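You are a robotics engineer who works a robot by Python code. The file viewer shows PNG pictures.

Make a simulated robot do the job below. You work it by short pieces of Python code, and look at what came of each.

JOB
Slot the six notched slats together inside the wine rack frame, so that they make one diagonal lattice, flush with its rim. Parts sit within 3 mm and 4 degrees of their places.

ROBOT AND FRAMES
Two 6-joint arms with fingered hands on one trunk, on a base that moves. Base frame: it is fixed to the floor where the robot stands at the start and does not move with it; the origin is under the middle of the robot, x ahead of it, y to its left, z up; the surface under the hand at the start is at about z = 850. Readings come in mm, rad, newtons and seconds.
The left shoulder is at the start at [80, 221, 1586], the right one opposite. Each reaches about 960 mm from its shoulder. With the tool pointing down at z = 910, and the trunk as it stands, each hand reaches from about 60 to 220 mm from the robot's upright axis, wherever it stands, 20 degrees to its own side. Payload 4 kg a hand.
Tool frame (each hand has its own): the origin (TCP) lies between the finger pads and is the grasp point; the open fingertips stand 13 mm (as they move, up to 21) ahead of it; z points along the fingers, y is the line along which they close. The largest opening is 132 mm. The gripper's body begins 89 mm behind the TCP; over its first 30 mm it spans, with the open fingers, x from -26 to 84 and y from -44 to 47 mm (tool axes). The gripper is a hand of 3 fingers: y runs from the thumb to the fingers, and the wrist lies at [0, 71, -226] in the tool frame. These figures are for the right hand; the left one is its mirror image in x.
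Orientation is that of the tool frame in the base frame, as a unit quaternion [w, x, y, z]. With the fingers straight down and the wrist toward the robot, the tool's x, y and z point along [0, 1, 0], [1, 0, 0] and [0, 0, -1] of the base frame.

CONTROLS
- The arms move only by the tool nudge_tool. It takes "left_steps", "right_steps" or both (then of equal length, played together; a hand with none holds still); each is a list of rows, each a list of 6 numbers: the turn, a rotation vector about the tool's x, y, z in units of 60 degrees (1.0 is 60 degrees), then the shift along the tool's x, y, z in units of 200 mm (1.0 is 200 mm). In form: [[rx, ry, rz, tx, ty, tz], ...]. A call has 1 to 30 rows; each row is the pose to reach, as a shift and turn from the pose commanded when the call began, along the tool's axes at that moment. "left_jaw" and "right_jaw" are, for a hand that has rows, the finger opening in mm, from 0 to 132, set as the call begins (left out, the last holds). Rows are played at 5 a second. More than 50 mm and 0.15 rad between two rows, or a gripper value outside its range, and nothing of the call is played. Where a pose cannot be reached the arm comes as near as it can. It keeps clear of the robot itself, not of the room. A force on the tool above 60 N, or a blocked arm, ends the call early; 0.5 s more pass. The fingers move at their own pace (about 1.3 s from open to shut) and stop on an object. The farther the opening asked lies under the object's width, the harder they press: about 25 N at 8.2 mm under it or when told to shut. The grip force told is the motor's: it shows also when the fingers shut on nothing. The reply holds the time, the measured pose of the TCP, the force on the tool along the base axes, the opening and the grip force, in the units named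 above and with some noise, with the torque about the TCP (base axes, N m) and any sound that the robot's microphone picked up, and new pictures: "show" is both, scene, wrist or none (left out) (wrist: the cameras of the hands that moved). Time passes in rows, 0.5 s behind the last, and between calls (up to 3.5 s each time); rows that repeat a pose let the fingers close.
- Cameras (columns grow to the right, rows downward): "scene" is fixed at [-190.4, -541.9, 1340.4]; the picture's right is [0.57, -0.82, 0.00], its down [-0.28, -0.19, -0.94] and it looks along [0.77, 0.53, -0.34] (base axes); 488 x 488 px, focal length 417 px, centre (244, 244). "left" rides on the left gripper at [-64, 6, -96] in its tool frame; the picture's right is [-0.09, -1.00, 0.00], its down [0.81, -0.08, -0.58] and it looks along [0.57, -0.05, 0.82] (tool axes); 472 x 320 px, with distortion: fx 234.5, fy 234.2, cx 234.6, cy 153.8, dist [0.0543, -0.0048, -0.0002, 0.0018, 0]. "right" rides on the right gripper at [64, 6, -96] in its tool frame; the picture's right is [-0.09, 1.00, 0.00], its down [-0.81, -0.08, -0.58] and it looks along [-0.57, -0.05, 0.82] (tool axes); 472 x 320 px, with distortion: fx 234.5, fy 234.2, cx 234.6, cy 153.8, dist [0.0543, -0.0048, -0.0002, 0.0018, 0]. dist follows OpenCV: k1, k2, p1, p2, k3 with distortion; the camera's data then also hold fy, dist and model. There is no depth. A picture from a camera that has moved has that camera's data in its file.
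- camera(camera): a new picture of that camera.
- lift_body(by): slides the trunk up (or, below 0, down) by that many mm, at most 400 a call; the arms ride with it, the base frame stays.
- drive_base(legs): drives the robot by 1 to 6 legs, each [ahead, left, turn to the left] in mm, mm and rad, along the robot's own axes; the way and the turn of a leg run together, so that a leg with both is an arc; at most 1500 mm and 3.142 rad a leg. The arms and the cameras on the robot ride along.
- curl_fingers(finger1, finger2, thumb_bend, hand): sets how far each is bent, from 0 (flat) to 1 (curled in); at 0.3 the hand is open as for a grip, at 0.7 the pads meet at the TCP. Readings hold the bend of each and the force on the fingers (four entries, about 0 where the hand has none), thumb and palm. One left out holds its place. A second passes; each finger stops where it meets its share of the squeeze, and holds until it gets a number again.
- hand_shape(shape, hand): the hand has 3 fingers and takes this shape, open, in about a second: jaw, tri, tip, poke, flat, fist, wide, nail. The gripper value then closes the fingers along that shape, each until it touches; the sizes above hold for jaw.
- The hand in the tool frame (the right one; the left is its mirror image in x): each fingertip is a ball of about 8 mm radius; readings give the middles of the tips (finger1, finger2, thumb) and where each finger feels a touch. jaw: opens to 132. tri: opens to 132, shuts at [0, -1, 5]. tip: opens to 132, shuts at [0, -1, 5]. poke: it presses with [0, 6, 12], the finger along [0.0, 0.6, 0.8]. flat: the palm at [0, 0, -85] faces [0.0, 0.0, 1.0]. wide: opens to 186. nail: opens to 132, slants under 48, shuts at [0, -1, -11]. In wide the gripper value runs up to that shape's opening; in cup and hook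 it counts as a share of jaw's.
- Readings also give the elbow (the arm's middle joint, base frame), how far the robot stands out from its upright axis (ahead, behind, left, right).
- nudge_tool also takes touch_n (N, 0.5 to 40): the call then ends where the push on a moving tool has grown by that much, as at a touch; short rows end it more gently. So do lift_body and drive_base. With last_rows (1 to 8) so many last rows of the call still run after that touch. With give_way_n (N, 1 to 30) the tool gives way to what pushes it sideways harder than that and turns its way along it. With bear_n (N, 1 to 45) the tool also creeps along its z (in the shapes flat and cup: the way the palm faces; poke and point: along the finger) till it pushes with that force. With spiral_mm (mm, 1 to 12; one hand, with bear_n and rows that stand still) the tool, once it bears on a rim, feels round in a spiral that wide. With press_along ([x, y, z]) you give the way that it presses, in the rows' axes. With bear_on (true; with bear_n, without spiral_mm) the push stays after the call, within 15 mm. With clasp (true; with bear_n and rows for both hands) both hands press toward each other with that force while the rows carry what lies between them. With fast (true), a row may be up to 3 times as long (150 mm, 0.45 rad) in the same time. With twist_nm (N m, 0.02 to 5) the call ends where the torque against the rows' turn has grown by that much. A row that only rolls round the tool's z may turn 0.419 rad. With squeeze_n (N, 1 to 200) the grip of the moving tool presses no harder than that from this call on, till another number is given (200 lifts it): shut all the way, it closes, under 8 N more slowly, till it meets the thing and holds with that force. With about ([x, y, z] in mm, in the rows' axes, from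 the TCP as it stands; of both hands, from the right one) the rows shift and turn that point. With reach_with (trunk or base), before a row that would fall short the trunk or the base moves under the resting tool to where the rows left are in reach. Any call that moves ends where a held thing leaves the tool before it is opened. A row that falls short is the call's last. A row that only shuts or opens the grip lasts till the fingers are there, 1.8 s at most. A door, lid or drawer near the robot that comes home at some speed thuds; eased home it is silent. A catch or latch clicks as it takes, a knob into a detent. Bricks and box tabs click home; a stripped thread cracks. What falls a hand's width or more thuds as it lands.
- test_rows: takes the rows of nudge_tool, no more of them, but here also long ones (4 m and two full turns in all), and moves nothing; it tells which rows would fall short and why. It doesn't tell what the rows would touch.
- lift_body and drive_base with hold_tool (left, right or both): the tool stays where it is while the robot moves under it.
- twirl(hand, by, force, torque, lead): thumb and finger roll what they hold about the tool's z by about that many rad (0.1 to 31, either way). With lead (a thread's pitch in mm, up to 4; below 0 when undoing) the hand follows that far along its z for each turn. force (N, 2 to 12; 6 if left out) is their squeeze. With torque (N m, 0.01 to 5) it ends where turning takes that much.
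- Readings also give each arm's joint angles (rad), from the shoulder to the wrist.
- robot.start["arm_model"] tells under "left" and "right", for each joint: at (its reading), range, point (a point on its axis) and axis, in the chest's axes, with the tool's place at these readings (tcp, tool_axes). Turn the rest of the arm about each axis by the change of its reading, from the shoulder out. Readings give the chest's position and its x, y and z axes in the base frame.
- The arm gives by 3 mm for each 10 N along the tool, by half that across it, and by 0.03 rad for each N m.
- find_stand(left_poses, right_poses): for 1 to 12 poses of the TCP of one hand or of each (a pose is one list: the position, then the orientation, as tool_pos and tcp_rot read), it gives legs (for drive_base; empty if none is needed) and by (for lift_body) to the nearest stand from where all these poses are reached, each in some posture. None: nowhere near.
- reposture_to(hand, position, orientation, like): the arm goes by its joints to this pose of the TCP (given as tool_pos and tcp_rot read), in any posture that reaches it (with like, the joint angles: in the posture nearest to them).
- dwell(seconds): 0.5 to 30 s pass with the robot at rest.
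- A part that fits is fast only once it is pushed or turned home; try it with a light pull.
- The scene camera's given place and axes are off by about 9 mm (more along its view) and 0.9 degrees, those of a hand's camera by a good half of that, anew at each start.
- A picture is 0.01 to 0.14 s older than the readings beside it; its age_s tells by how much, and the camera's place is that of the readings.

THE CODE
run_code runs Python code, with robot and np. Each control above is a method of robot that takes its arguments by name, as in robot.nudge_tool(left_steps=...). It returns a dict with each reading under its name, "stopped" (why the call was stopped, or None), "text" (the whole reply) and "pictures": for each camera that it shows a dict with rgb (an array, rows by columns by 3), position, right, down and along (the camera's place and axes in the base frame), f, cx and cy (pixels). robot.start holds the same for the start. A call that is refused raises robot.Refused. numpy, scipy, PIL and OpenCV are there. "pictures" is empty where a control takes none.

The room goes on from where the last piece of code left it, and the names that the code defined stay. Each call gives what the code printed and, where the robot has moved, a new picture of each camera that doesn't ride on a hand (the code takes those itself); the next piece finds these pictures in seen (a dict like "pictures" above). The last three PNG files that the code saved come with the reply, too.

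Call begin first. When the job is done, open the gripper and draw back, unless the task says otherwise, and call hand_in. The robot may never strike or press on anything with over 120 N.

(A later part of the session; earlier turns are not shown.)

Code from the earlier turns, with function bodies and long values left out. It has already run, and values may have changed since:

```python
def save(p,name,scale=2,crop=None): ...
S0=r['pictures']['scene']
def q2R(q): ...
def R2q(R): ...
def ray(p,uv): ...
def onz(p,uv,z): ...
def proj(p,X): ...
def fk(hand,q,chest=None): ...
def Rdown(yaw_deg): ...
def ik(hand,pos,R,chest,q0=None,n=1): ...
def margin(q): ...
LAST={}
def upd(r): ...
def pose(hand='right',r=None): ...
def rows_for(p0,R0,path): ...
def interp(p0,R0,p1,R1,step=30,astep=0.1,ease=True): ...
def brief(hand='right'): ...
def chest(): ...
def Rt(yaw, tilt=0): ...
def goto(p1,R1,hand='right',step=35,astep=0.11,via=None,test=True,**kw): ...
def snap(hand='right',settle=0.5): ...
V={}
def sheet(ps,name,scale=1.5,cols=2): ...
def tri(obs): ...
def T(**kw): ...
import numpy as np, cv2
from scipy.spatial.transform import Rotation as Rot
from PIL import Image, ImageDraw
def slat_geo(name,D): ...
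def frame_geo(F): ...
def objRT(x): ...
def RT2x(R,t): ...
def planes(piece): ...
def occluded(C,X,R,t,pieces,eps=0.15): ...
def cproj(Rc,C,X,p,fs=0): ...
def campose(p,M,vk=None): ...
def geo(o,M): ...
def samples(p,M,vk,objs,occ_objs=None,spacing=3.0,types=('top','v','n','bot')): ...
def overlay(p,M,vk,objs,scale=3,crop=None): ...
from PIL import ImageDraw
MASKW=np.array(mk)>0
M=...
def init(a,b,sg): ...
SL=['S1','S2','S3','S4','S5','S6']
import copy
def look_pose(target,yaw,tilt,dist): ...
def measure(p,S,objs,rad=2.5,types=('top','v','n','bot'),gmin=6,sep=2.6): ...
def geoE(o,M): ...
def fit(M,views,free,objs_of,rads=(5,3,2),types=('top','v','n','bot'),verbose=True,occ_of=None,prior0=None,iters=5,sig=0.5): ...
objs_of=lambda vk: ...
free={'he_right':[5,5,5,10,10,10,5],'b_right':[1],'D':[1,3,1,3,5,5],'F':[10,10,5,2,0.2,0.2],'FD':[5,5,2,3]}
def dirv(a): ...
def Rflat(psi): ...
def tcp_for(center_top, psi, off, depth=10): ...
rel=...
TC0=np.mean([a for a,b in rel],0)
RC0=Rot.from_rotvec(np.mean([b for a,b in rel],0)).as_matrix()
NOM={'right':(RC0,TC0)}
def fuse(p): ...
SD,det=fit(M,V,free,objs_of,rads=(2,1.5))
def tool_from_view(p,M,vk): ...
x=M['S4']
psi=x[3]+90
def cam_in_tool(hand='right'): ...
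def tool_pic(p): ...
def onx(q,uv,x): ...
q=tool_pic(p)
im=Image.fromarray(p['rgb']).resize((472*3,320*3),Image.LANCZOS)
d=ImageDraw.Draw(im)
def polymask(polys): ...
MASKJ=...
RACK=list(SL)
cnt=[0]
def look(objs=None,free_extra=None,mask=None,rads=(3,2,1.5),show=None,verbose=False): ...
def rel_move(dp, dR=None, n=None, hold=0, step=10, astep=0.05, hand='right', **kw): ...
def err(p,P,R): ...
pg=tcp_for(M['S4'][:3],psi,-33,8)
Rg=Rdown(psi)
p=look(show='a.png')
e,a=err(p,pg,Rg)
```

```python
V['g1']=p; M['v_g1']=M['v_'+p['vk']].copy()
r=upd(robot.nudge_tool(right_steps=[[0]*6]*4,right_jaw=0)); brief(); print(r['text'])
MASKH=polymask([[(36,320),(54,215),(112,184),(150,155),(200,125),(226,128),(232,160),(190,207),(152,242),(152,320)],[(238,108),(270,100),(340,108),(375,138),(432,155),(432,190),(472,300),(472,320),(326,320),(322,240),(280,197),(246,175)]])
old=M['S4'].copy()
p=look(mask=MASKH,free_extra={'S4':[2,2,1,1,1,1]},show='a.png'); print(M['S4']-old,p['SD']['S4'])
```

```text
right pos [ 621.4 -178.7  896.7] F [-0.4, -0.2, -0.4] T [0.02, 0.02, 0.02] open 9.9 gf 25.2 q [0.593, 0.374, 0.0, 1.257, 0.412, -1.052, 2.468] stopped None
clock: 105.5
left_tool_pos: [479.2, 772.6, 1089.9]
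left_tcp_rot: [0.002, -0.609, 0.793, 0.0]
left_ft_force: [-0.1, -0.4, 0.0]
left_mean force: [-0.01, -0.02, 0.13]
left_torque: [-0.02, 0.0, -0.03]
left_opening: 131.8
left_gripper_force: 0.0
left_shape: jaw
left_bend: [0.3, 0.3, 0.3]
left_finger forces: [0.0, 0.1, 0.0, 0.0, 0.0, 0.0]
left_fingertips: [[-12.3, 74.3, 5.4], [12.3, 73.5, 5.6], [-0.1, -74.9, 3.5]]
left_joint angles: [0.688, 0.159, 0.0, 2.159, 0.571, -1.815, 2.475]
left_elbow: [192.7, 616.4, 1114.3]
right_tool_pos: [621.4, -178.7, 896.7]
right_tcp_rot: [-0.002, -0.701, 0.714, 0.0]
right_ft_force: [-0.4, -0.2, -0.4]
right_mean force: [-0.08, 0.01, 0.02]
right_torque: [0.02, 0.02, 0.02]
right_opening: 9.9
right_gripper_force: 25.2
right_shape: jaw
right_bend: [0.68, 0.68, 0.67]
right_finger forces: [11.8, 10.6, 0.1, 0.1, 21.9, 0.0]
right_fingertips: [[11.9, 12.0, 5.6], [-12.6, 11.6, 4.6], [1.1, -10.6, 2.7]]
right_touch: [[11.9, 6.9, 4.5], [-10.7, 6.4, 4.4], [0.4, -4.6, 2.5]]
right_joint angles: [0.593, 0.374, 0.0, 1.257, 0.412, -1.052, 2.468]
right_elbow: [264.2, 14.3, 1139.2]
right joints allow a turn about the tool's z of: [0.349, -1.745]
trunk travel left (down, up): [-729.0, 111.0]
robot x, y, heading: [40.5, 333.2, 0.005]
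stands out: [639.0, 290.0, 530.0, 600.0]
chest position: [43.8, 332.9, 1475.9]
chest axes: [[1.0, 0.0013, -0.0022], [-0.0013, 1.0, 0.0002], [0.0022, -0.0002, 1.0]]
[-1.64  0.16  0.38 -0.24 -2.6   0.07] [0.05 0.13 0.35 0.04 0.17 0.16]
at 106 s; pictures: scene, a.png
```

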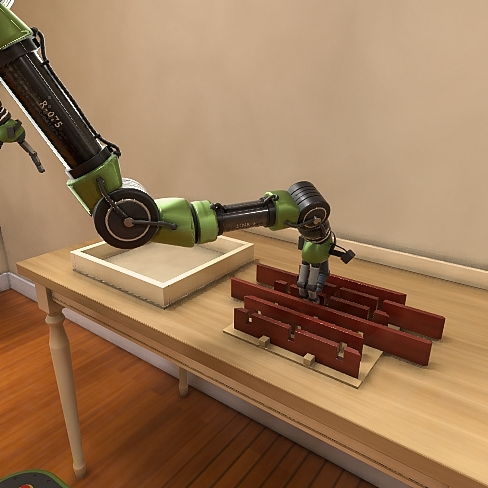

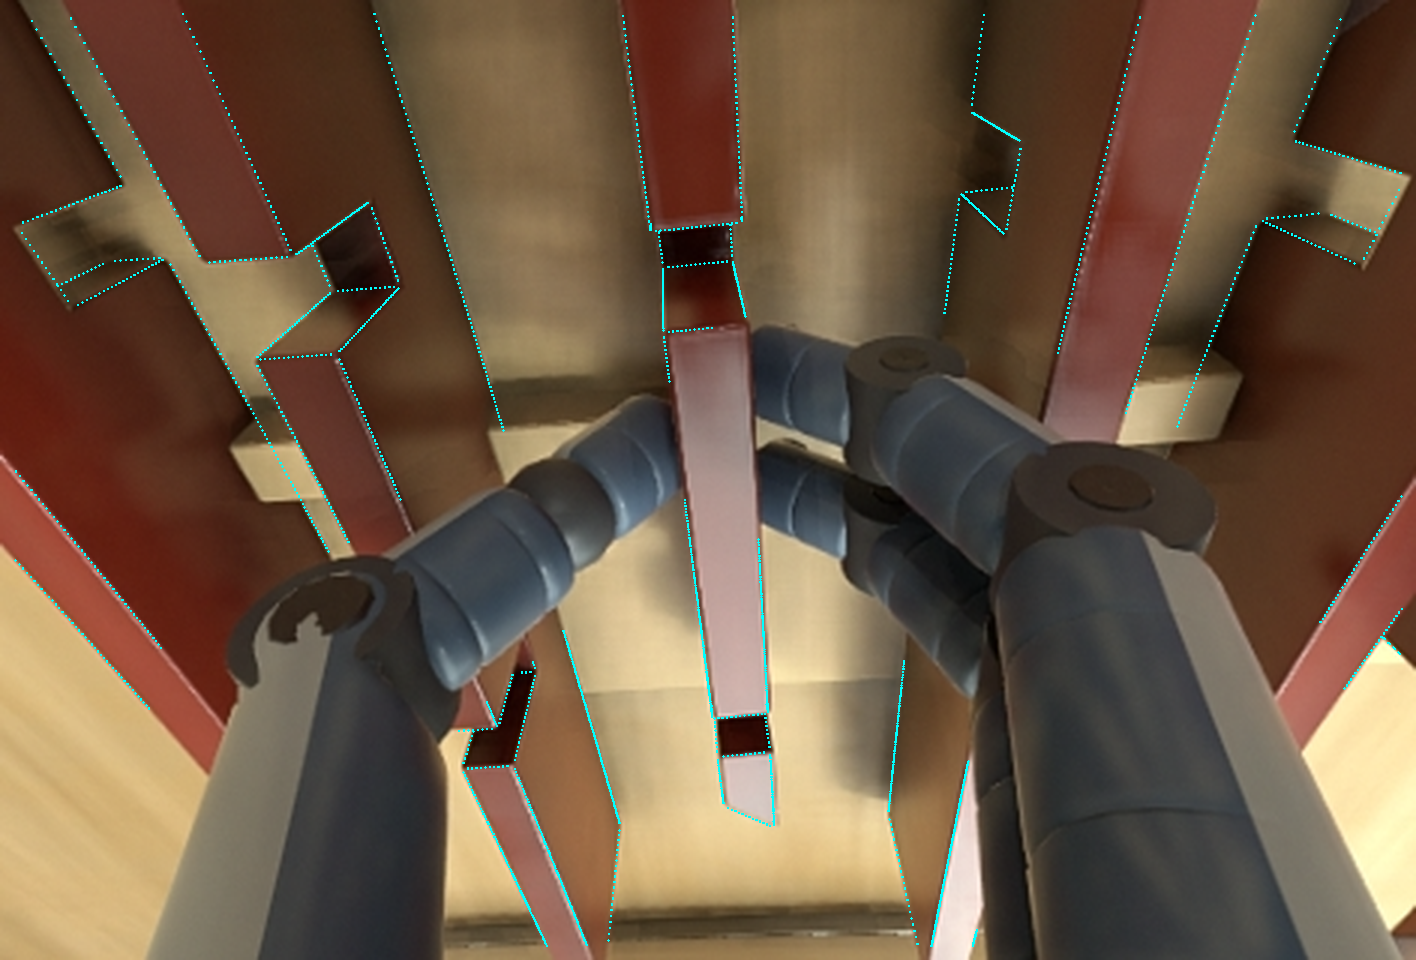

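```python
def inhand(p,o):
    R,t=objRT(M[o]); return p['R'].T@R, p['R'].T@(t-p['P'])
def set_from_hand(o,H,P=None,R=None):
    if P is None: P,R=pose()
    M[o]=RT2x(R@H[0],P+R@H[1])
def hdesc(H):
    # slat top centre in the tool frame, and small angles (deg) about tool x,y,z
    R=H[0]; S=np.diag(np.sign(np.diag(R))); return np.r_[H[1],np.degrees(Rot.from_matrix(R@S.T).as_rotvec())]
H=inhand(p,'S4'); print(hdesc(H))
RACK.remove('S4')
def look_held(o,statics,show=None,sg=[1.5,1.5,1,1,2,1.5],rads=(4,2.5,1.5),extra=None):
    global H
    upd(robot.dwell(seconds=0.5)); set_from_hand(o,H)
    fr={o:sg}; fr.update(extra or {})
    p=look(objs=statics+[o],mask=MASKH,free_extra=fr,show=show,rads=rads)
    H=inhand(p,o); return p
rel_move([0,0,8],n=3); brief()
p=look_held('S4',RACK); print(hdesc(H))
rel_move([0,0,20],n=4); brief()
p=look_held('S4',RACK); print(hdesc(H))
rel_move([0,0,52],n=5); brief()
p=look_held('S4',RACK,show='a.png'); print(hdesc(H),M['S4'],p['SD']['S4']); print(LAST['right_touch'],LAST['right_mean force'])
```

```text
[33.13  2.01 -8.98  3.29 -0.04  0.61]
right pos [ 621.7 -178.1  904.3] F [-0.5, 0.5, -0.6] T [0.05, 0.06, 0.0] open 9.9 gf 25.1 q [0.593, 0.375, 0.0, 1.278, 0.408, -1.073, 2.478] stopped None
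[33.45  1.85 -8.06  2.95 -1.56  0.3 ]
right pos [ 623.2 -179.6  924.5] F [0.6, 0.9, -0.5] T [0.06, 0.0, -0.01] open 9.9 gf 25.0 q [0.597, 0.372, 0.0, 1.34, 0.403, -1.124, 2.499] stopped None
[33.81  1.9  -8.73  3.28 -1.55  0.63]
right pos [ 622.4 -179.5  975.6] F [-0.5, -0.1, -0.9] T [0.01, 0.0, 0.03] open 9.6 gf 25.2 q [0.597, 0.387, 0.0, 1.47, 0.382, -1.257, 2.559] stopped None
[34.03  1.59 -9.95  3.21 -0.8   0.31] [ 620.01 -212.96  986.57   88.68   -3.57   -0.8 ] [0.09 0.14 0.32 0.04 0.17 0.14]
[[11.8, 5.9, 3.7], [-10.6, 6.6, 3.5], [-0.4, -5.9, 2.6]] [-0.09, 0.46, -0.95]
at 113 s; pictures: scene, a.png
```

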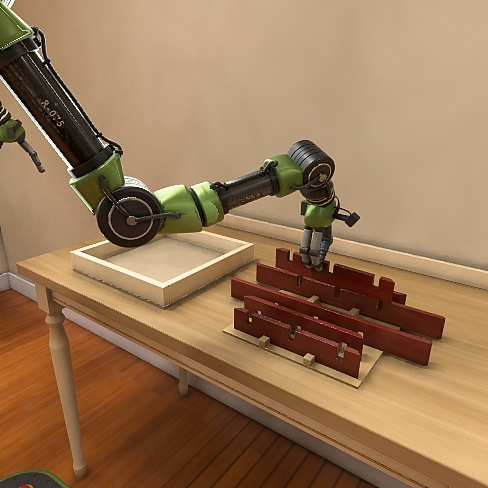

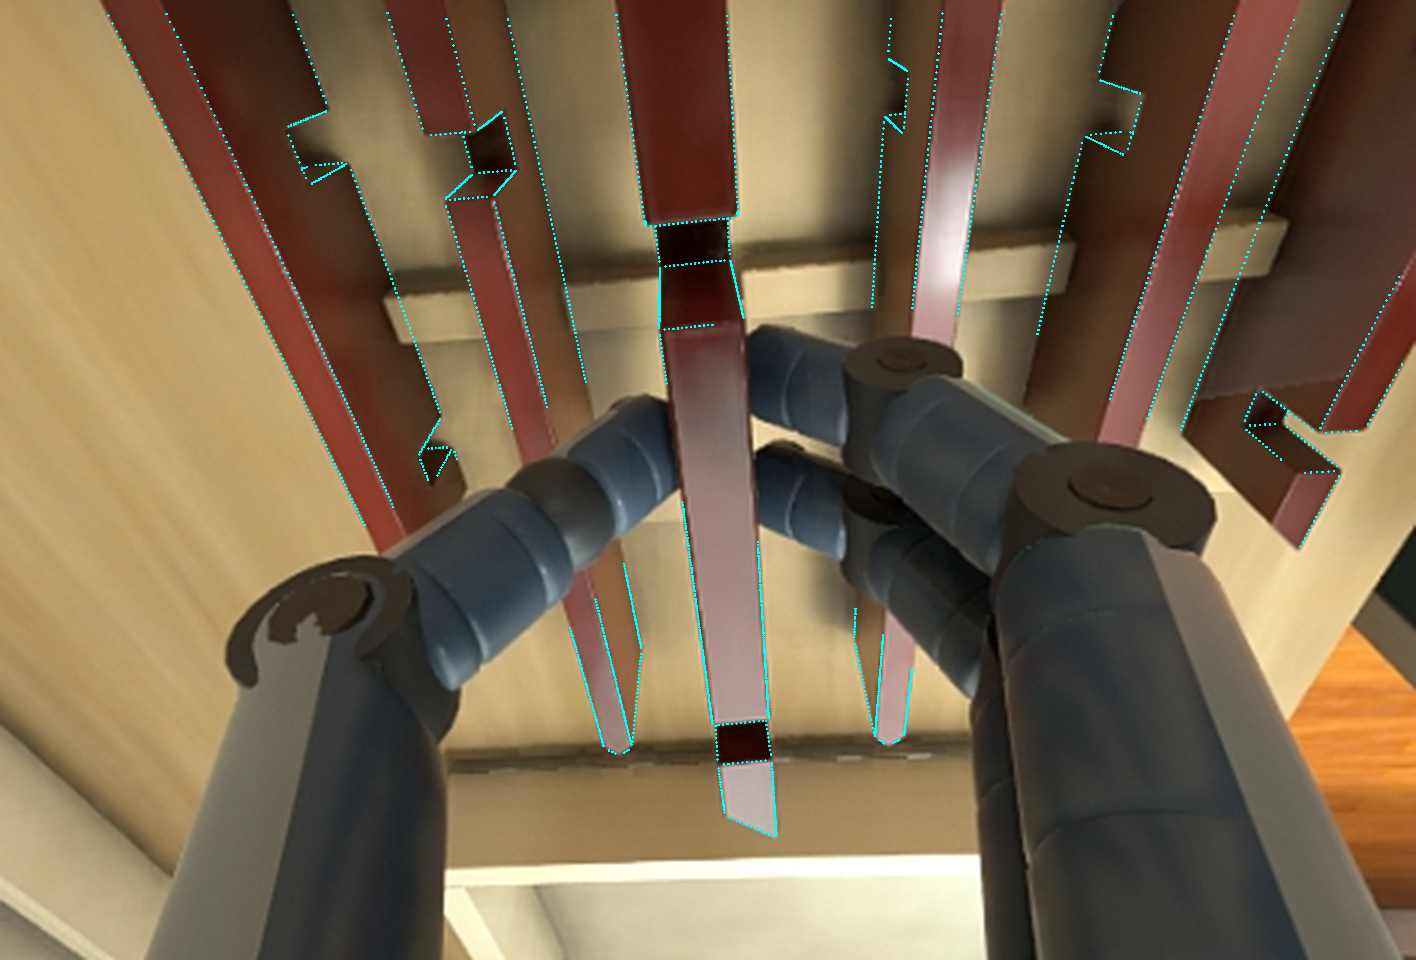

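```python
M['he_scene']=np.zeros(7); M['b_scene']=np.zeros(1)
Mi=copy.deepcopy(M); Mi['S4']=np.array([620.66,-211.51,905.09,88.56,-0.57,-0.05])
ps=dict(S0); ps['hand']='scene'
m=np.zeros((488,488),bool); m[:298,350:400]=True; ps['mask']=m
SD,det=fit(Mi,{'s0':ps},{'he_scene':[9,9,9,15,15,15,0]},lambda k:['F']+SL,rads=(6,4,3,2,1.5),types=('top','v'))
M['he_scene']=Mi['he_scene']; print(M['he_scene'],SD['he_scene'])
Image.fromarray(overlay(ps,Mi,'s0',['F']+SL,4,(60,210,460,400))).save('a.png')
def scene():
    p=dict(robot.camera(camera='scene')['pictures']['scene']); p['hand']='scene'; return p
ps=scene(); Mi=copy.deepcopy(M)
SD,det=fit(Mi,{'s1':ps},{'S4':[0.1,1,2,0.05,0.1,2]},lambda k:['S4'],rads=(2,1.5),occ_of=lambda k:RACK); print(M['S4'],Mi['S4'],SD['S4'])
Image.fromarray(overlay(ps,Mi,'s1',['S4'],7,(260,220,420,320))).save('b.png')
```

```text
rad 6 n 492 med|e| 0.706 out 0.44
rad 4 n 567 med|e| 0.24 out 0.2
rad 3 n 588 med|e| 0.189 out 0.07
rad 2 n 601 med|e| 0.182 out 0.03
rad 1.5 n 594 med|e| 0.18 out 0.02
[ -3.25  -4.19  27.39  -8.63   5.22 -12.08   0.  ] [1.2  1.03 0.5  1.04 1.22 0.69 0.  ]
rad 2 n 54 med|e| 0.231 out 0.19
rad 1.5 n 62 med|e| 0.131 out 0.02
[ 620.01 -212.96  986.57   88.68   -3.57   -0.8 ] [ 620.01 -212.8   984.78   88.68   -3.57   -1.7 ] [0.1  0.28 0.55 0.05 0.1  0.33]
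at 113 s; pictures: a.png, b.png
```

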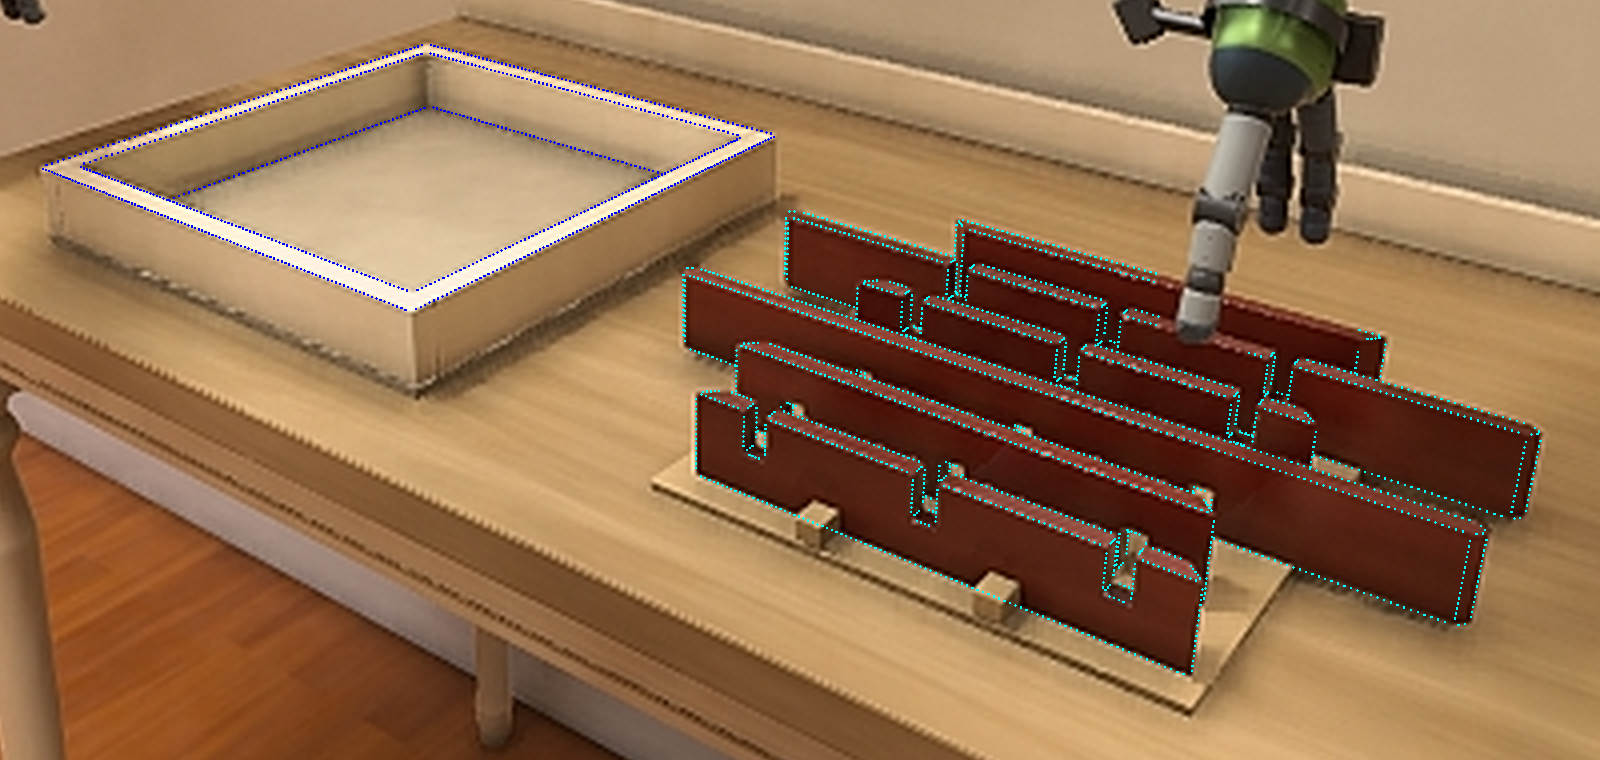

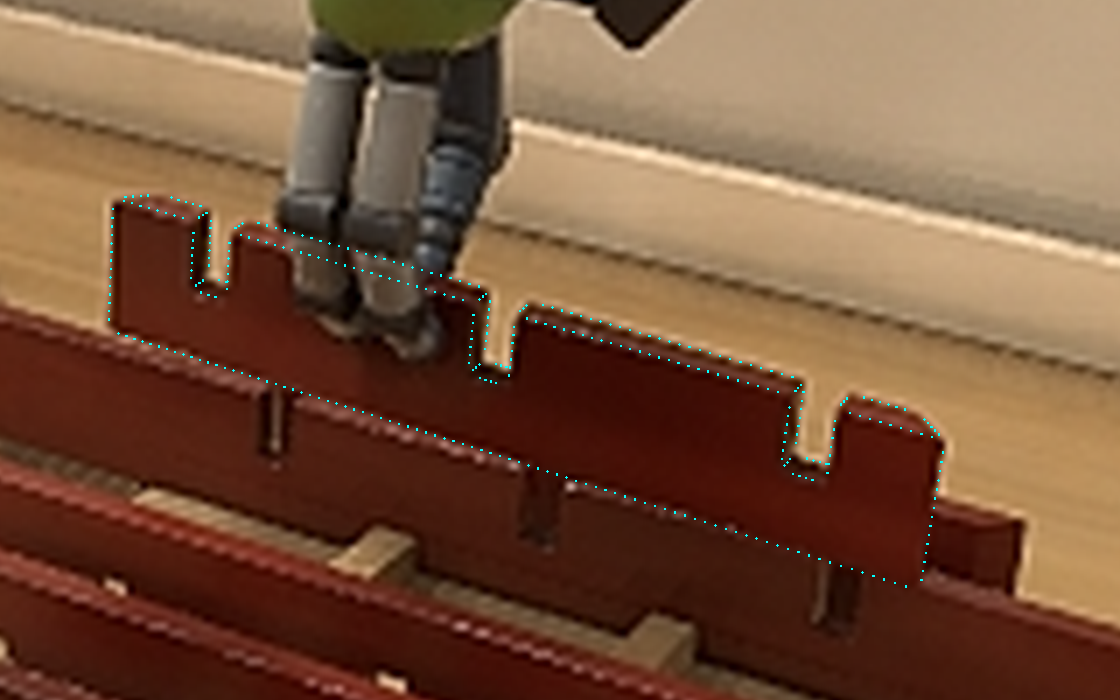

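```python
M['S4'][2]=984.9; M['S4'][5]=-1.6
H=inhand(p,'S4'); print(hdesc(H))
def place_pose(o,dv=0,du=0,dz=0,pitch=0):
    # nominal pose of slat o in the frame; dv: toward its local +v (for short slats: inward)
    F=M['F']; RF,tF=objRT(F)
    yaw,offs={'S4':(225,-100),'S1':(45,-100),'S5':(225,0),'S3':(135,0),'S2':(135,-100),'S6':(315,-100)}[o]
    R=RF@Rot.from_euler('z',yaw,degrees=True).as_matrix()
    t=tF+R@np.array([du,offs+dv,dz])
    return R@Rot.from_euler('y',pitch,degrees=True).as_matrix(),t
def tool_for(Rs,ts):
    R=Rs@H[0].T; return ts-R@H[1],R
upd(robot.lift_body(by=65)); brief()
P,R=tool_for(*place_pose('S4',dv=2.5,dz=75)); print(P,R)
goto(P,R,via=[(np.array([600,100,1020.]),Rdown(245))],step=30,astep=0.09); brief()
p=look_held('S4',['F'],show='a.png',sg=[1.5,1.5,0.1,1,2,0.1]); print(hdesc(H),M['S4'],p['SD']['S4'],M['v_'+p['vk']])
def rel_err(o,**kw):
    Rs,ts=place_pose(o,**kw); R,t=objRT(M[o]); return np.r_[Rs.T@(t-ts),np.degrees(Rot.from_matrix(Rs.T@R).as_rotvec())]
print(rel_err('S4'))
```

```text
[34.03  1.6  -8.28  3.22 -1.6   0.33]
right pos [ 620.7 -178.5 1042.4] F [0.1, -1.2, -1.6] T [0.03, 0.01, 0.01] open 9.9 gf 24.9 q [0.597, 0.386, 0.0, 1.471, 0.382, -1.258, 2.559] stopped None
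[526.13 336.81 971.9 ] [[ 0.72  0.69  0.06]
 [ 0.69 -0.72 -0.02]
 [ 0.03  0.06 -1.  ]]
right pos [526.2 335.5 970.3] F [0.3, -0.2, -0.6] T [-0.01, 0.03, -0.01] open 10.3 gf 24.7 q [-0.384, 0.251, 0.0, 1.47, 0.632, -1.897, 1.337] stopped None
[34.15  0.78 -8.02  1.42 -1.69  0.58] [ 551.43  360.22  979.42 -136.82    2.02   -0.36] [0.16 0.19 0.1  0.05 0.19 0.09] [ 0.25  0.74 -0.31  0.24  0.26 -1.53]
[-0.67  2.08 73.26  1.97 -0.31 -0.39]
at 123 s; pictures: scene, a.png
```

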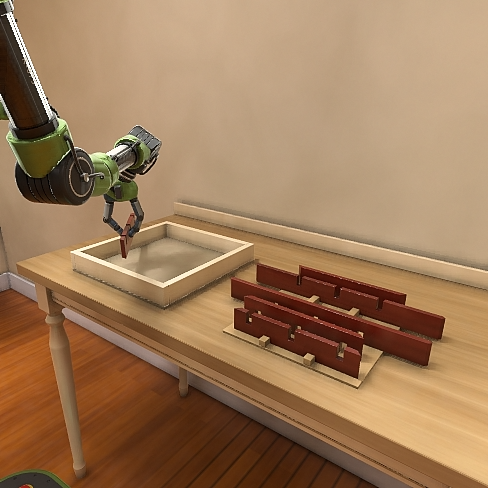

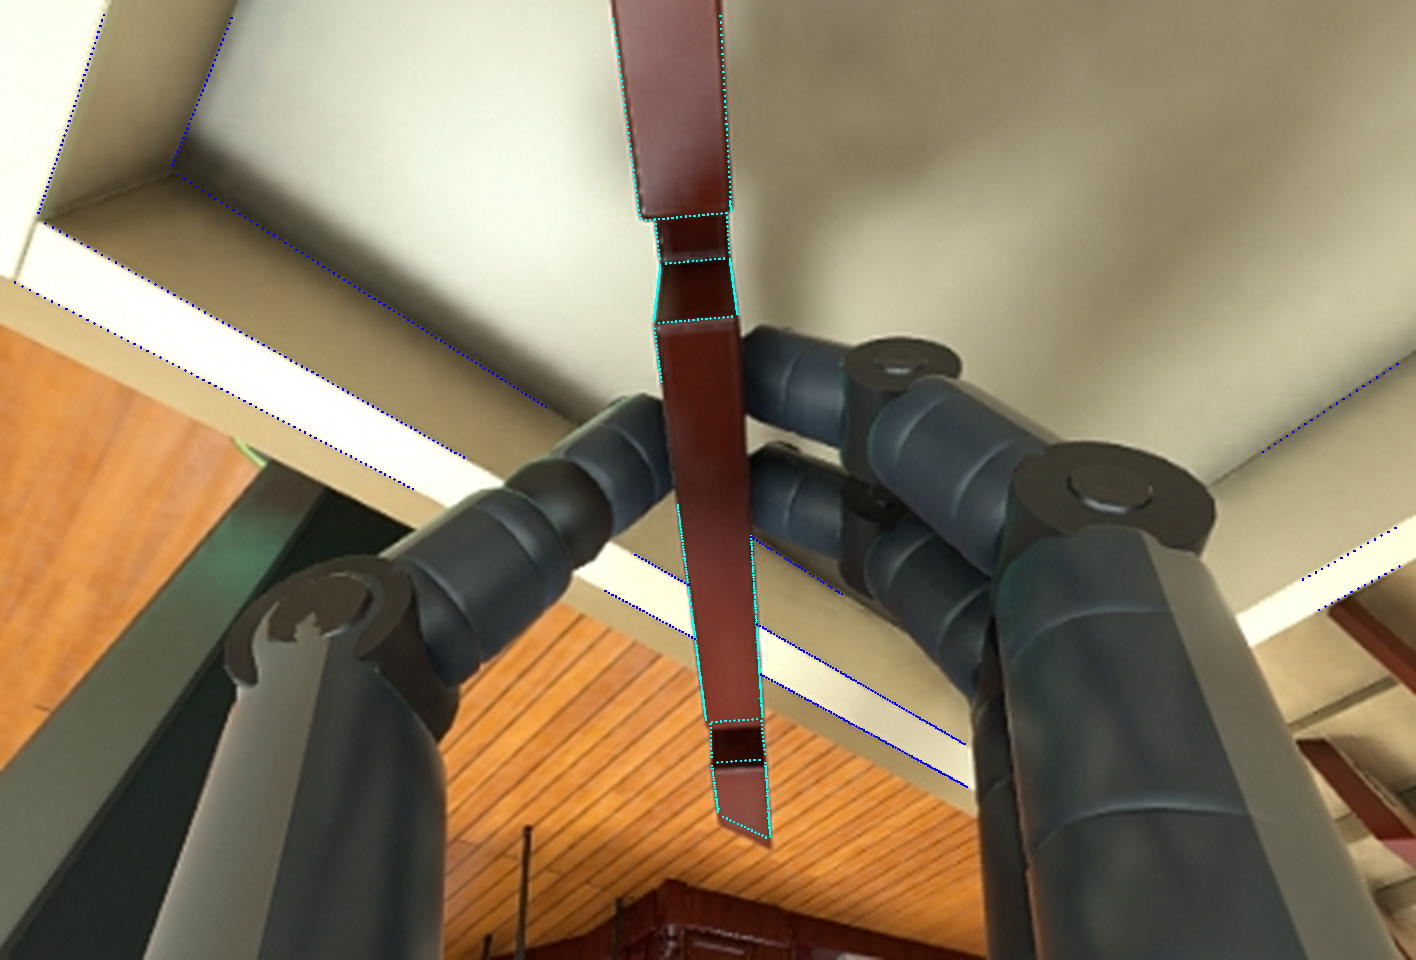

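```python
def objRT(x):
    R=Rot.from_euler('ZYX',[x[3],x[5],x[4]],degrees=True).as_matrix()
    if len(x)>6: # held part: x[:3] is the grip point in the tool frame, x[6:9] the same in the part, x[9] its yaw flip
        R=R@Rot.from_euler('ZYX',[x[9],0,180],degrees=True).as_matrix(); return R,np.array(x[:3],float)-R@x[6:9]
    return R,np.array(x[:3],float)
G={}
def start_hold(o,H0):
    g=np.array([0,0,3.5]); org=H0[0].T@(g-H0[1]); org[1]=0; g=H0[1]+H0[0]@org
    flip=0 if H0[0][0,0]>0 else 180
    Rr=H0[0]@Rot.from_euler('ZYX',[flip,0,180],degrees=True).as_matrix().T
    e=Rot.from_matrix(Rr).as_euler('ZYX',degrees=True)
    G.clear(); G.update(o=o,x=np.r_[g,e[0],e[2],e[1],org,flip]); G['x0']=G['x'].copy()
def fit_held(p,sg=None,rads=(4,2.5,1.5)):
    global H
    q=tool_pic(p); q['mask']=MASKH; o=G['o']
    MM={'he_right':np.zeros(7),'b_right':M['b_right'],'D':M['D'].copy(),o:G['x'].copy(),'src':'pic'}; MM['D'][0]=11.7
    x0=G['x'].copy(); x0[[0,2]]=G['x0'][[0,2]]
    SD,det=fit(MM,{'h':q},{o:sg or [0.5,1.5,0.15,1,2,1.5],'D':[0.3,0,0.3,0,0,0]},lambda k:[o],rads=rads,verbose=False,prior0={o:x0})
    G['x']=MM[o]; G['sd']=SD[o][:6]; G['D']=MM['D']; H=objRT(MM[o]); G['res']=np.median(abs(det[('h',o)]))
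def look_held(statics,show=None,sg=None,extra=None,rads=(3,2,1.5)):
    o=G['o']; p=fuse(snap()); p['mask']=MASKH; fit_held(p,sg)
    cnt[0]+=1; vk='k%d'%cnt[0]; p['vk']=vk
    P,R=tool_from_view(p,M,vk); set_from_hand(o,H,P,R)
    fr={'v_'+vk:[.45,.45,.45,1.1,1.1,1.1]}; fr.update(extra or {})
    p['SD'],p['det']=fit(M,{vk:p},fr,lambda k:statics,rads=rads,verbose=False,occ_of=lambda k:[o])
    p['P'],p['R']=tool_from_view(p,M,vk); set_from_hand(o,H,p['P'],p['R'])
    if show: Image.fromarray(overlay(p,M,vk,statics+[o],3)).save(show)
    print('t=%.0f held'%LAST['clock'],G['x'][:6],'t,w',G['D'][[0,2]],'res %.2f'%G['res'],'dv',M['v_'+vk])
    return p
H0=(Rot.from_rotvec(np.radians([1.4,0,0.5])).as_matrix()@np.diag([-1.,1,-1]),np.array([33.2,1.0,-8.7]))
start_hold('S4',H0); G['x'][5]=-2; print(G['x'])
p=look_held(['F'],show='a.png'); print(G['sd']); print(rel_err('S4'))
upd(robot.dwell(seconds=5))
p=look_held(['F']); print(rel_err('S4'))
```

```text
[ -0.     0.41   3.51   0.5    1.4   -2.    33.21   0.   -12.22 180.  ]
t=124 held [-0.05  0.06  3.48  0.54  1.57 -3.14] t,w [11.74 13.39] res 0.12 dv [ 0.6   0.62  0.19  0.04  0.16 -1.21]
[0.1  0.03 0.14 0.03 0.17 0.11]
[-0.44  2.41 72.61  1.82 -1.76 -0.41]
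t=129 held [-0.01  0.08  3.5   0.33  1.61 -2.81] t,w [11.73 13.36] res 0.11 dv [ 0.58  0.65  0.27 -0.14 -0.22 -1.12]
[-0.45  2.31 72.87  1.81 -1.42 -0.18]
at 129 s; pictures: scene, a.png
```

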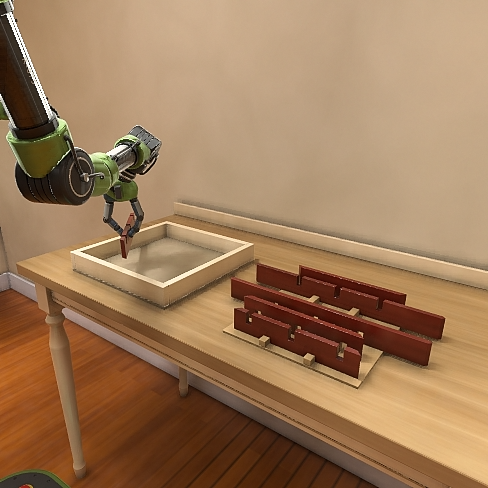

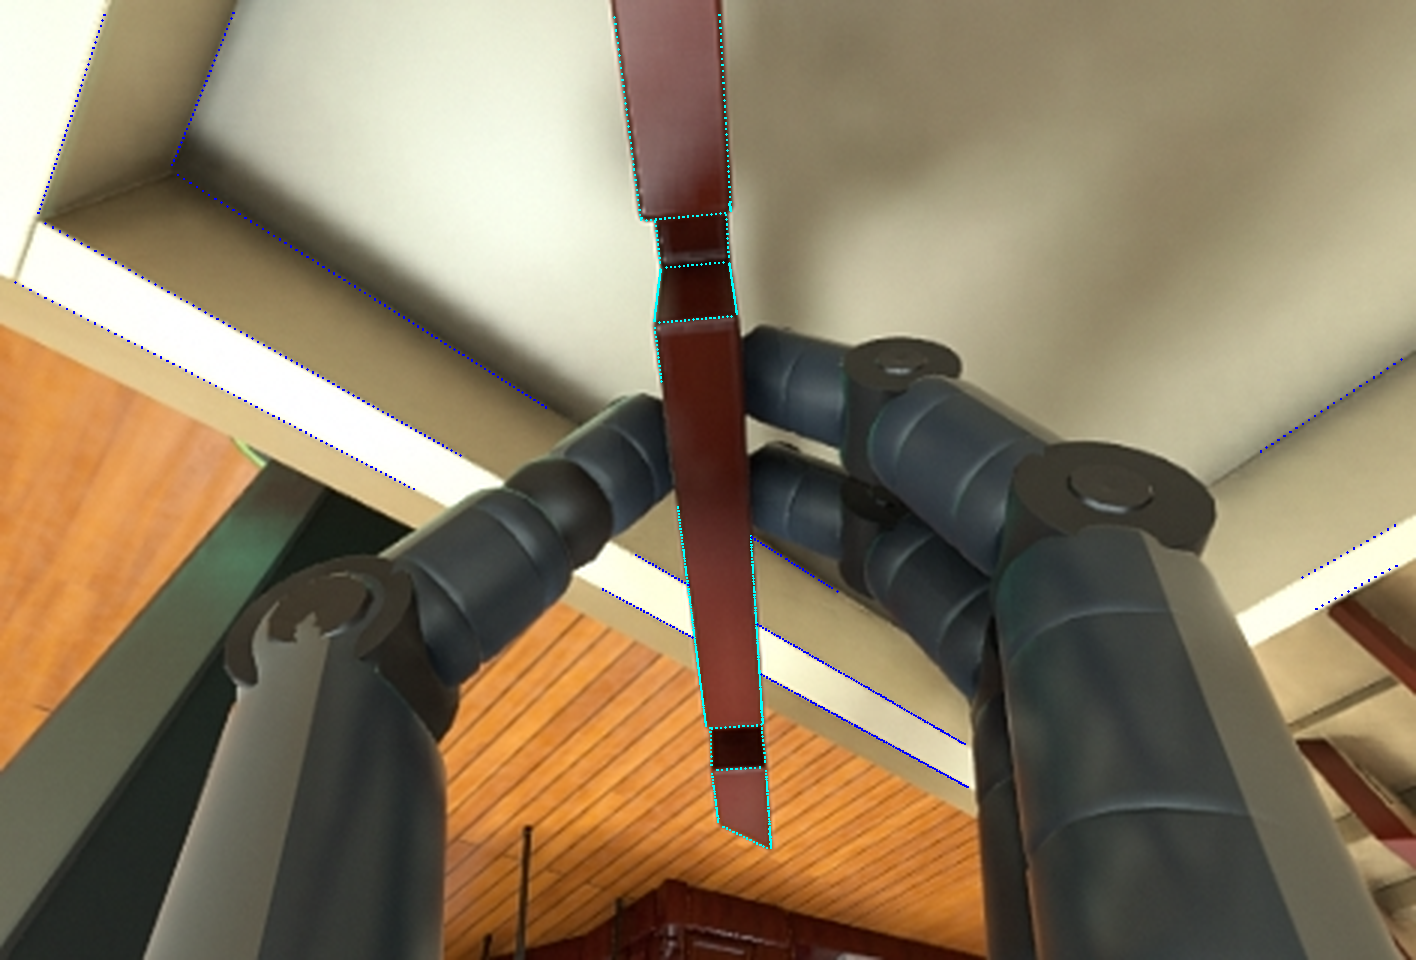

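```python
def correct(p,gain=1,rot=(1,1,1),**kw):
    mv={k:kw.pop(k) for k in list(kw) if k in('touch_n','n','step','hold')}
    o=G['o']; Rs,ts=place_pose(o,**kw); R,t=objRT(M[o])
    a=Rs@((Rs.T@Rot.from_matrix(Rs@R.T).as_rotvec())*np.array(rot)); dR=Rot.from_rotvec(a*gain).as_matrix()
    dp=(ts-(p['P']+dR@(t-p['P'])))*gain
    return rel_move(dp,dR,**mv)
def status():
    print('   err(u,v,z,lean,pitch,yaw)',rel_err(G['o']),'F',LAST.get('right_mean force'),'T',LAST['right_torque'],'stop',LAST['stopped'])
for dz in (60,56,40,12,4):
    r=correct(p,dv=2.5,dz=dz,touch_n=3); st=r['stopped']
    p=look_held(['F'],show='a.png'); status()
    if st: print(st); break
```

```text
t=131 held [ 0.06  0.07  3.49  0.35  1.59 -2.81] t,w [11.71 13.42] res 0.14 dv [ 0.32  0.08 -0.42  0.51 -0.61  0.59]
   err(u,v,z,lean,pitch,yaw) [-0.24  2.3  60.34  0.05  0.3  -0.09] F [-0.02, -0.11, -0.85] T [-0.04, 0.07, 0.0] stop None
t=132 held [ 0.04  0.07  3.49  0.34  1.61 -2.83] t,w [11.72 13.43] res 0.14 dv [ 1.08  0.72  0.01  0.27 -0.34 -0.91]
   err(u,v,z,lean,pitch,yaw) [-0.56  1.72 55.77 -0.04 -0.29  0.41] F [0.09, -0.08, -1.23] T [0.0, 0.04, -0.03] stop None
t=134 held [ 0.29  0.06  3.49  0.33  1.71 -2.89] t,w [11.7 13.9] res 0.16 dv [ 0.77  0.04  0.4  -0.9   0.14 -0.51]
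   err(u,v,z,lean,pitch,yaw) [ 0.36  2.69 39.05 -0.03 -0.   -0.07] F [-0.19, -0.12, -0.57] T [0.0, 0.02, -0.02] stop None
t=136 held [ 0.32  0.04  3.51  0.28  1.43 -2.84] t,w [11.54 13.92] res 0.20 dv [ 0.1  -0.04 -0.15 -0.49 -0.17 -0.27]
   err(u,v,z,lean,pitch,yaw) [ 0.65  3.07 12.25  0.27  0.05  0.01] F [-0.22, 0.25, -1.0] T [-0.01, 0.03, -0.02] stop None
t=138 held [ 0.47  0.08  3.56  0.11  0.69 -3.03] t,w [11.31 13.51] res 0.24 dv [ 0.65  0.2  -0.56 -0.05 -0.59 -0.37]
   err(u,v,z,lean,pitch,yaw) [-0.61  1.64  3.83  0.42 -0.25  0.1 ] F [0.21, -0.05, -1.03] T [0.01, 0.0, 0.0] stop None
at 138 s; pictures: scene, a.png
```

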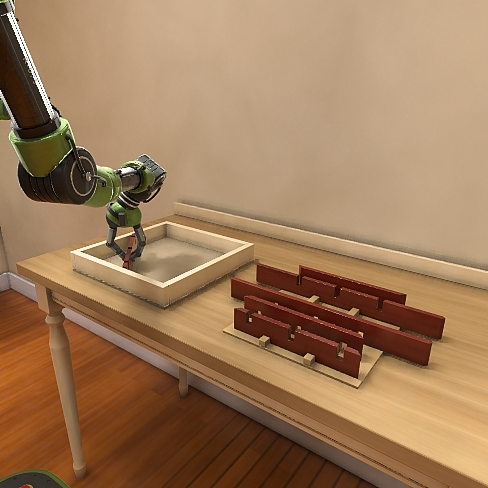

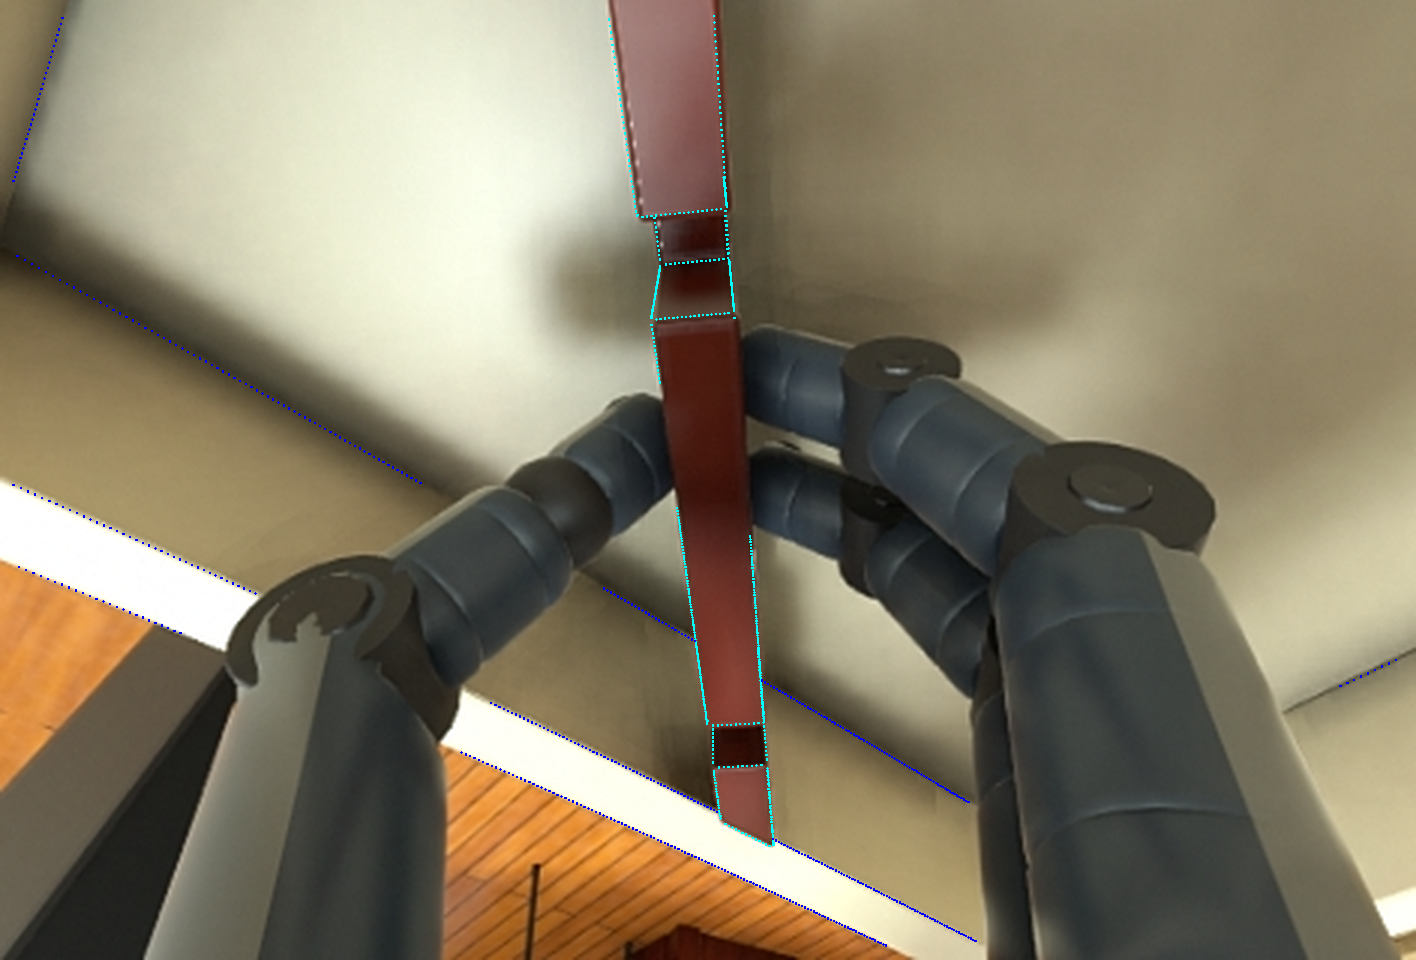

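```python
for dz in (2.5,2.0):
    r=correct(p,dv=0,dz=dz,rot=(0.5,0.5,0.7),gain=0.9,touch_n=3); p=look_held(['F']); status()
for i in range(5):
    r=rel_move([0,0,-1.0],n=1,hold=3); p=look_held(['F'],show='a.png'); status()
    if LAST['right_mean force'][2]>0.5: break
```

```text
t=139 held [ 0.47  0.12  3.56  0.12  0.48 -3.02] t,w [11.28 13.53] res 0.24 dv [ 0.31 -0.11 -0.52  0.14 -0.45  0.1 ]
   err(u,v,z,lean,pitch,yaw) [-0.32  0.2   2.78  0.64 -0.26  0.1 ] F [0.12, -0.44, -0.61] T [0.0, 0.03, 0.04] stop None
t=140 held [ 0.47  0.13  3.56  0.09  0.56 -3.04] t,w [11.29 13.53] res 0.26 dv [ 0.38 -0.11 -0.52 -0.3  -0.39 -0.24]
   err(u,v,z,lean,pitch,yaw) [-0.02 -0.37  2.35  0.17  0.19  0.13] F [-0.2, -0.11, -0.82] T [-0.04, 0.02, -0.01] stop None
t=141 held [ 0.4   0.07  3.55  0.1   0.83 -3.23] t,w [11.28 13.52] res 0.24 dv [ 1.05 -0.   -0.92 -0.06 -0.8  -0.07]
   err(u,v,z,lean,pitch,yaw) [ 0.08 -0.05  1.1  -0.05 -0.01  0.17] F [0.0, -0.06, -0.53] T [0.0, 0.04, 0.02] stop None
t=143 held [ 0.35  0.08  3.55  0.14  0.4  -3.68] t,w [11.25 13.5 ] res 0.23 dv [ 0.31 -0.03 -0.14 -0.29  0.04 -0.25]
   err(u,v,z,lean,pitch,yaw) [ 0.44  0.68 -0.13  0.3  -0.55  0.11] F [-0.41, -0.03, -0.54] T [-0.01, 0.01, -0.03] stop None
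t=144 held [ 0.41  0.01  3.56  0.1   0.3  -3.69] t,w [11.34 13.53] res 0.29 dv [ 0.33  0.01 -0.06 -0.61  0.29 -0.49]
   err(u,v,z,lean,pitch,yaw) [ 0.69  0.26 -0.16  0.46 -0.47  0.14] F [0.66, 0.67, 1.46] T [-0.04, 0.04, -0.02] stop None
at 144 s; pictures: scene, a.png
```

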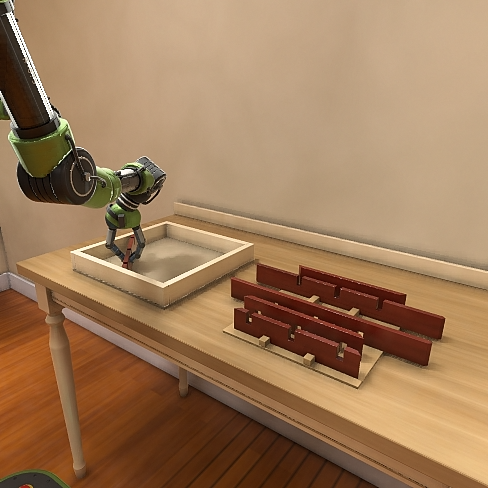

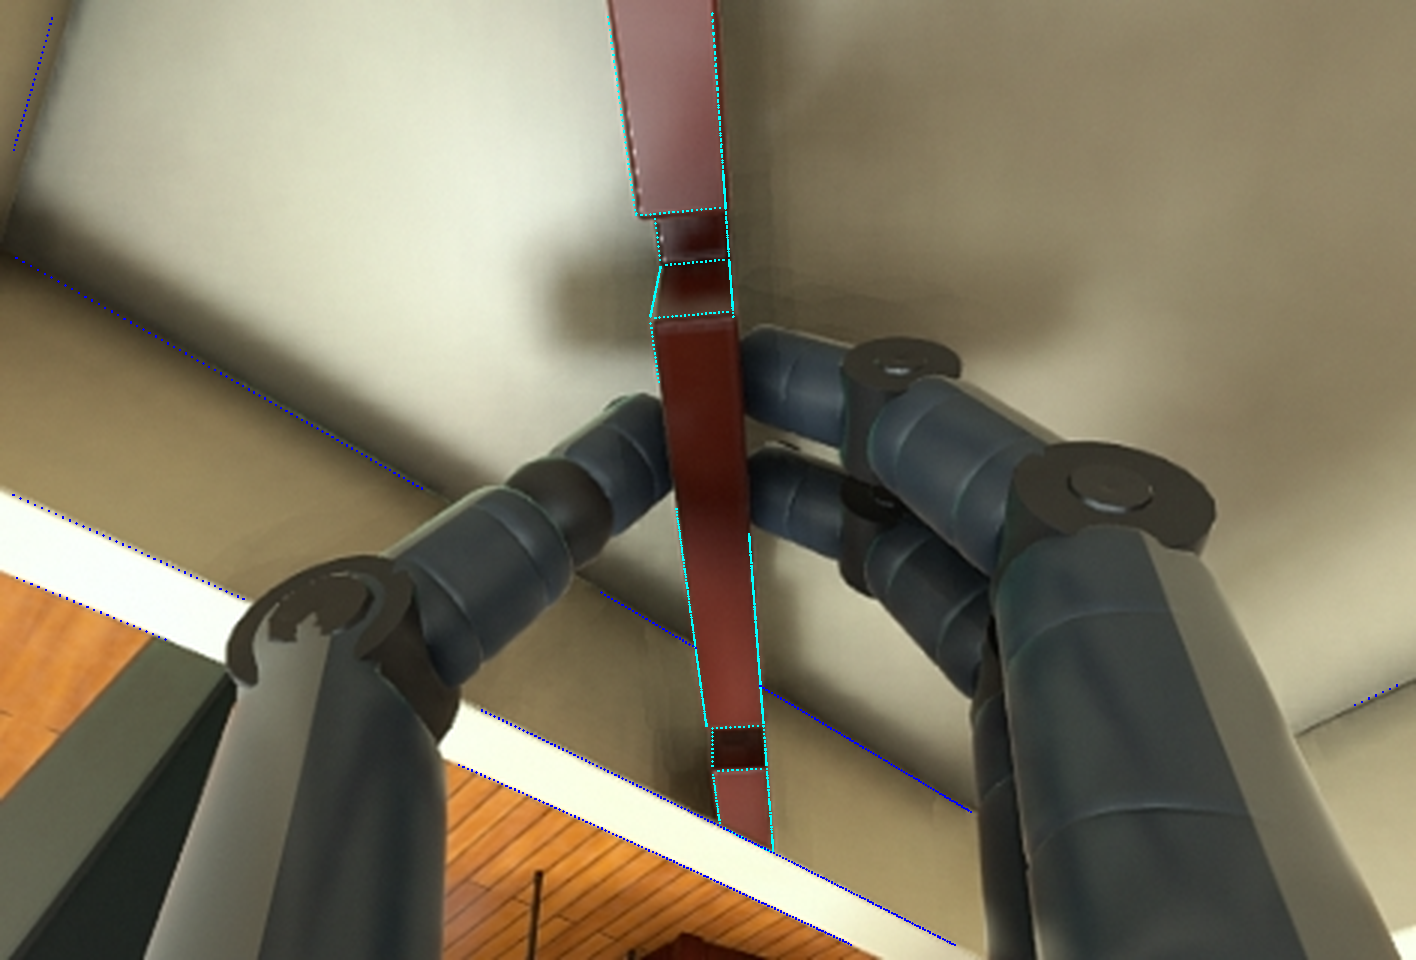

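```python
r=upd(robot.nudge_tool(right_steps=[[0]*6]*4,right_jaw=24)); brief()
PLACED=['S4']
def flat(o):
    M[o][2]=M['F'][2]; M[o][4]=0; M[o][5]=0
flat('S4')
p=look(objs=['F','S4'],free_extra={'S4':[2,2,0,1,0,0]},show='b.png'); print(rel_err('S4'))
rel_move([0,0,40],n=5,touch_n=3); brief()
p=look(objs=['F','S4'],free_extra={'S4':[2,2,0,1,0,0]}); print(rel_err('S4'))
upd(robot.hand_shape(shape='wide',hand='right'))
def survey(items,objs,freeobjs,show='a.png',fz=False,extra=None):
    vs={}
    for tg,yaw,tilt,dist in items:
        pos,R=look_pose(tg,yaw,tilt,dist)
        assert pos[2]>935,pos
        try: goto(pos,R)
        except RuntimeError: continue
        p=fuse(snap()); p['mask']=MASKW; cnt[0]+=1; vs['k%d'%cnt[0]]=p
    fr={'v_'+k:[.45,.45,.45,1.1,1.1,1.1] for k in vs}
    for o in freeobjs: fr[o]=[2,2,2,1,1,0.5] if fz else [2,2,0,1,0,0]
    fr.update(extra or {})
    SD,det=fit(M,vs,fr,lambda k:objs,rads=(3,2,1.5),types=('top','v','n'))
    for o in freeobjs: print(o,rel_err(o),'sd',SD[o])
    sheet([overlay(p,M,k,objs,2) for k,p in vs.items()],show,1)
    return vs
vs=survey([((610,420,906),290,20,190),((490,300,906),280,25,190),((550,360,906),235,30,260)],['F','S4'],['S4'])
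```

```text
right pos [525.5 337.2 897.1] F [-0.2, 0.5, -0.1] T [0.0, 0.01, 0.0] open 24.5 gf 0.0 q [-0.361, 0.257, 0.0, 1.237, 0.651, -1.717, 1.171] stopped None
[ 0.02 -0.66  0.09 -0.05  0.06  0.02]
right pos [524.  336.8 937.2] F [0.9, 0.4, -0.2] T [0.01, -0.02, -0.01] open 24.5 gf 0.1 q [-0.361, 0.241, 0.0, 1.379, 0.665, -1.817, 1.248] stopped None
[-0.25 -1.11  0.09 -0.05  0.06  0.08]
rad 3 n 1579 med|e| 0.158 out 0.03
rad 2 n 1589 med|e| 0.155 out 0.02
rad 1.5 n 1589 med|e| 0.153 out 0.02
S4 [-0.23 -0.84  0.09 -0.05  0.06  0.1 ] sd [0.08 0.07 0.   0.03 0.   0.  ]
at 158 s; pictures: scene, b.png, a.png
```

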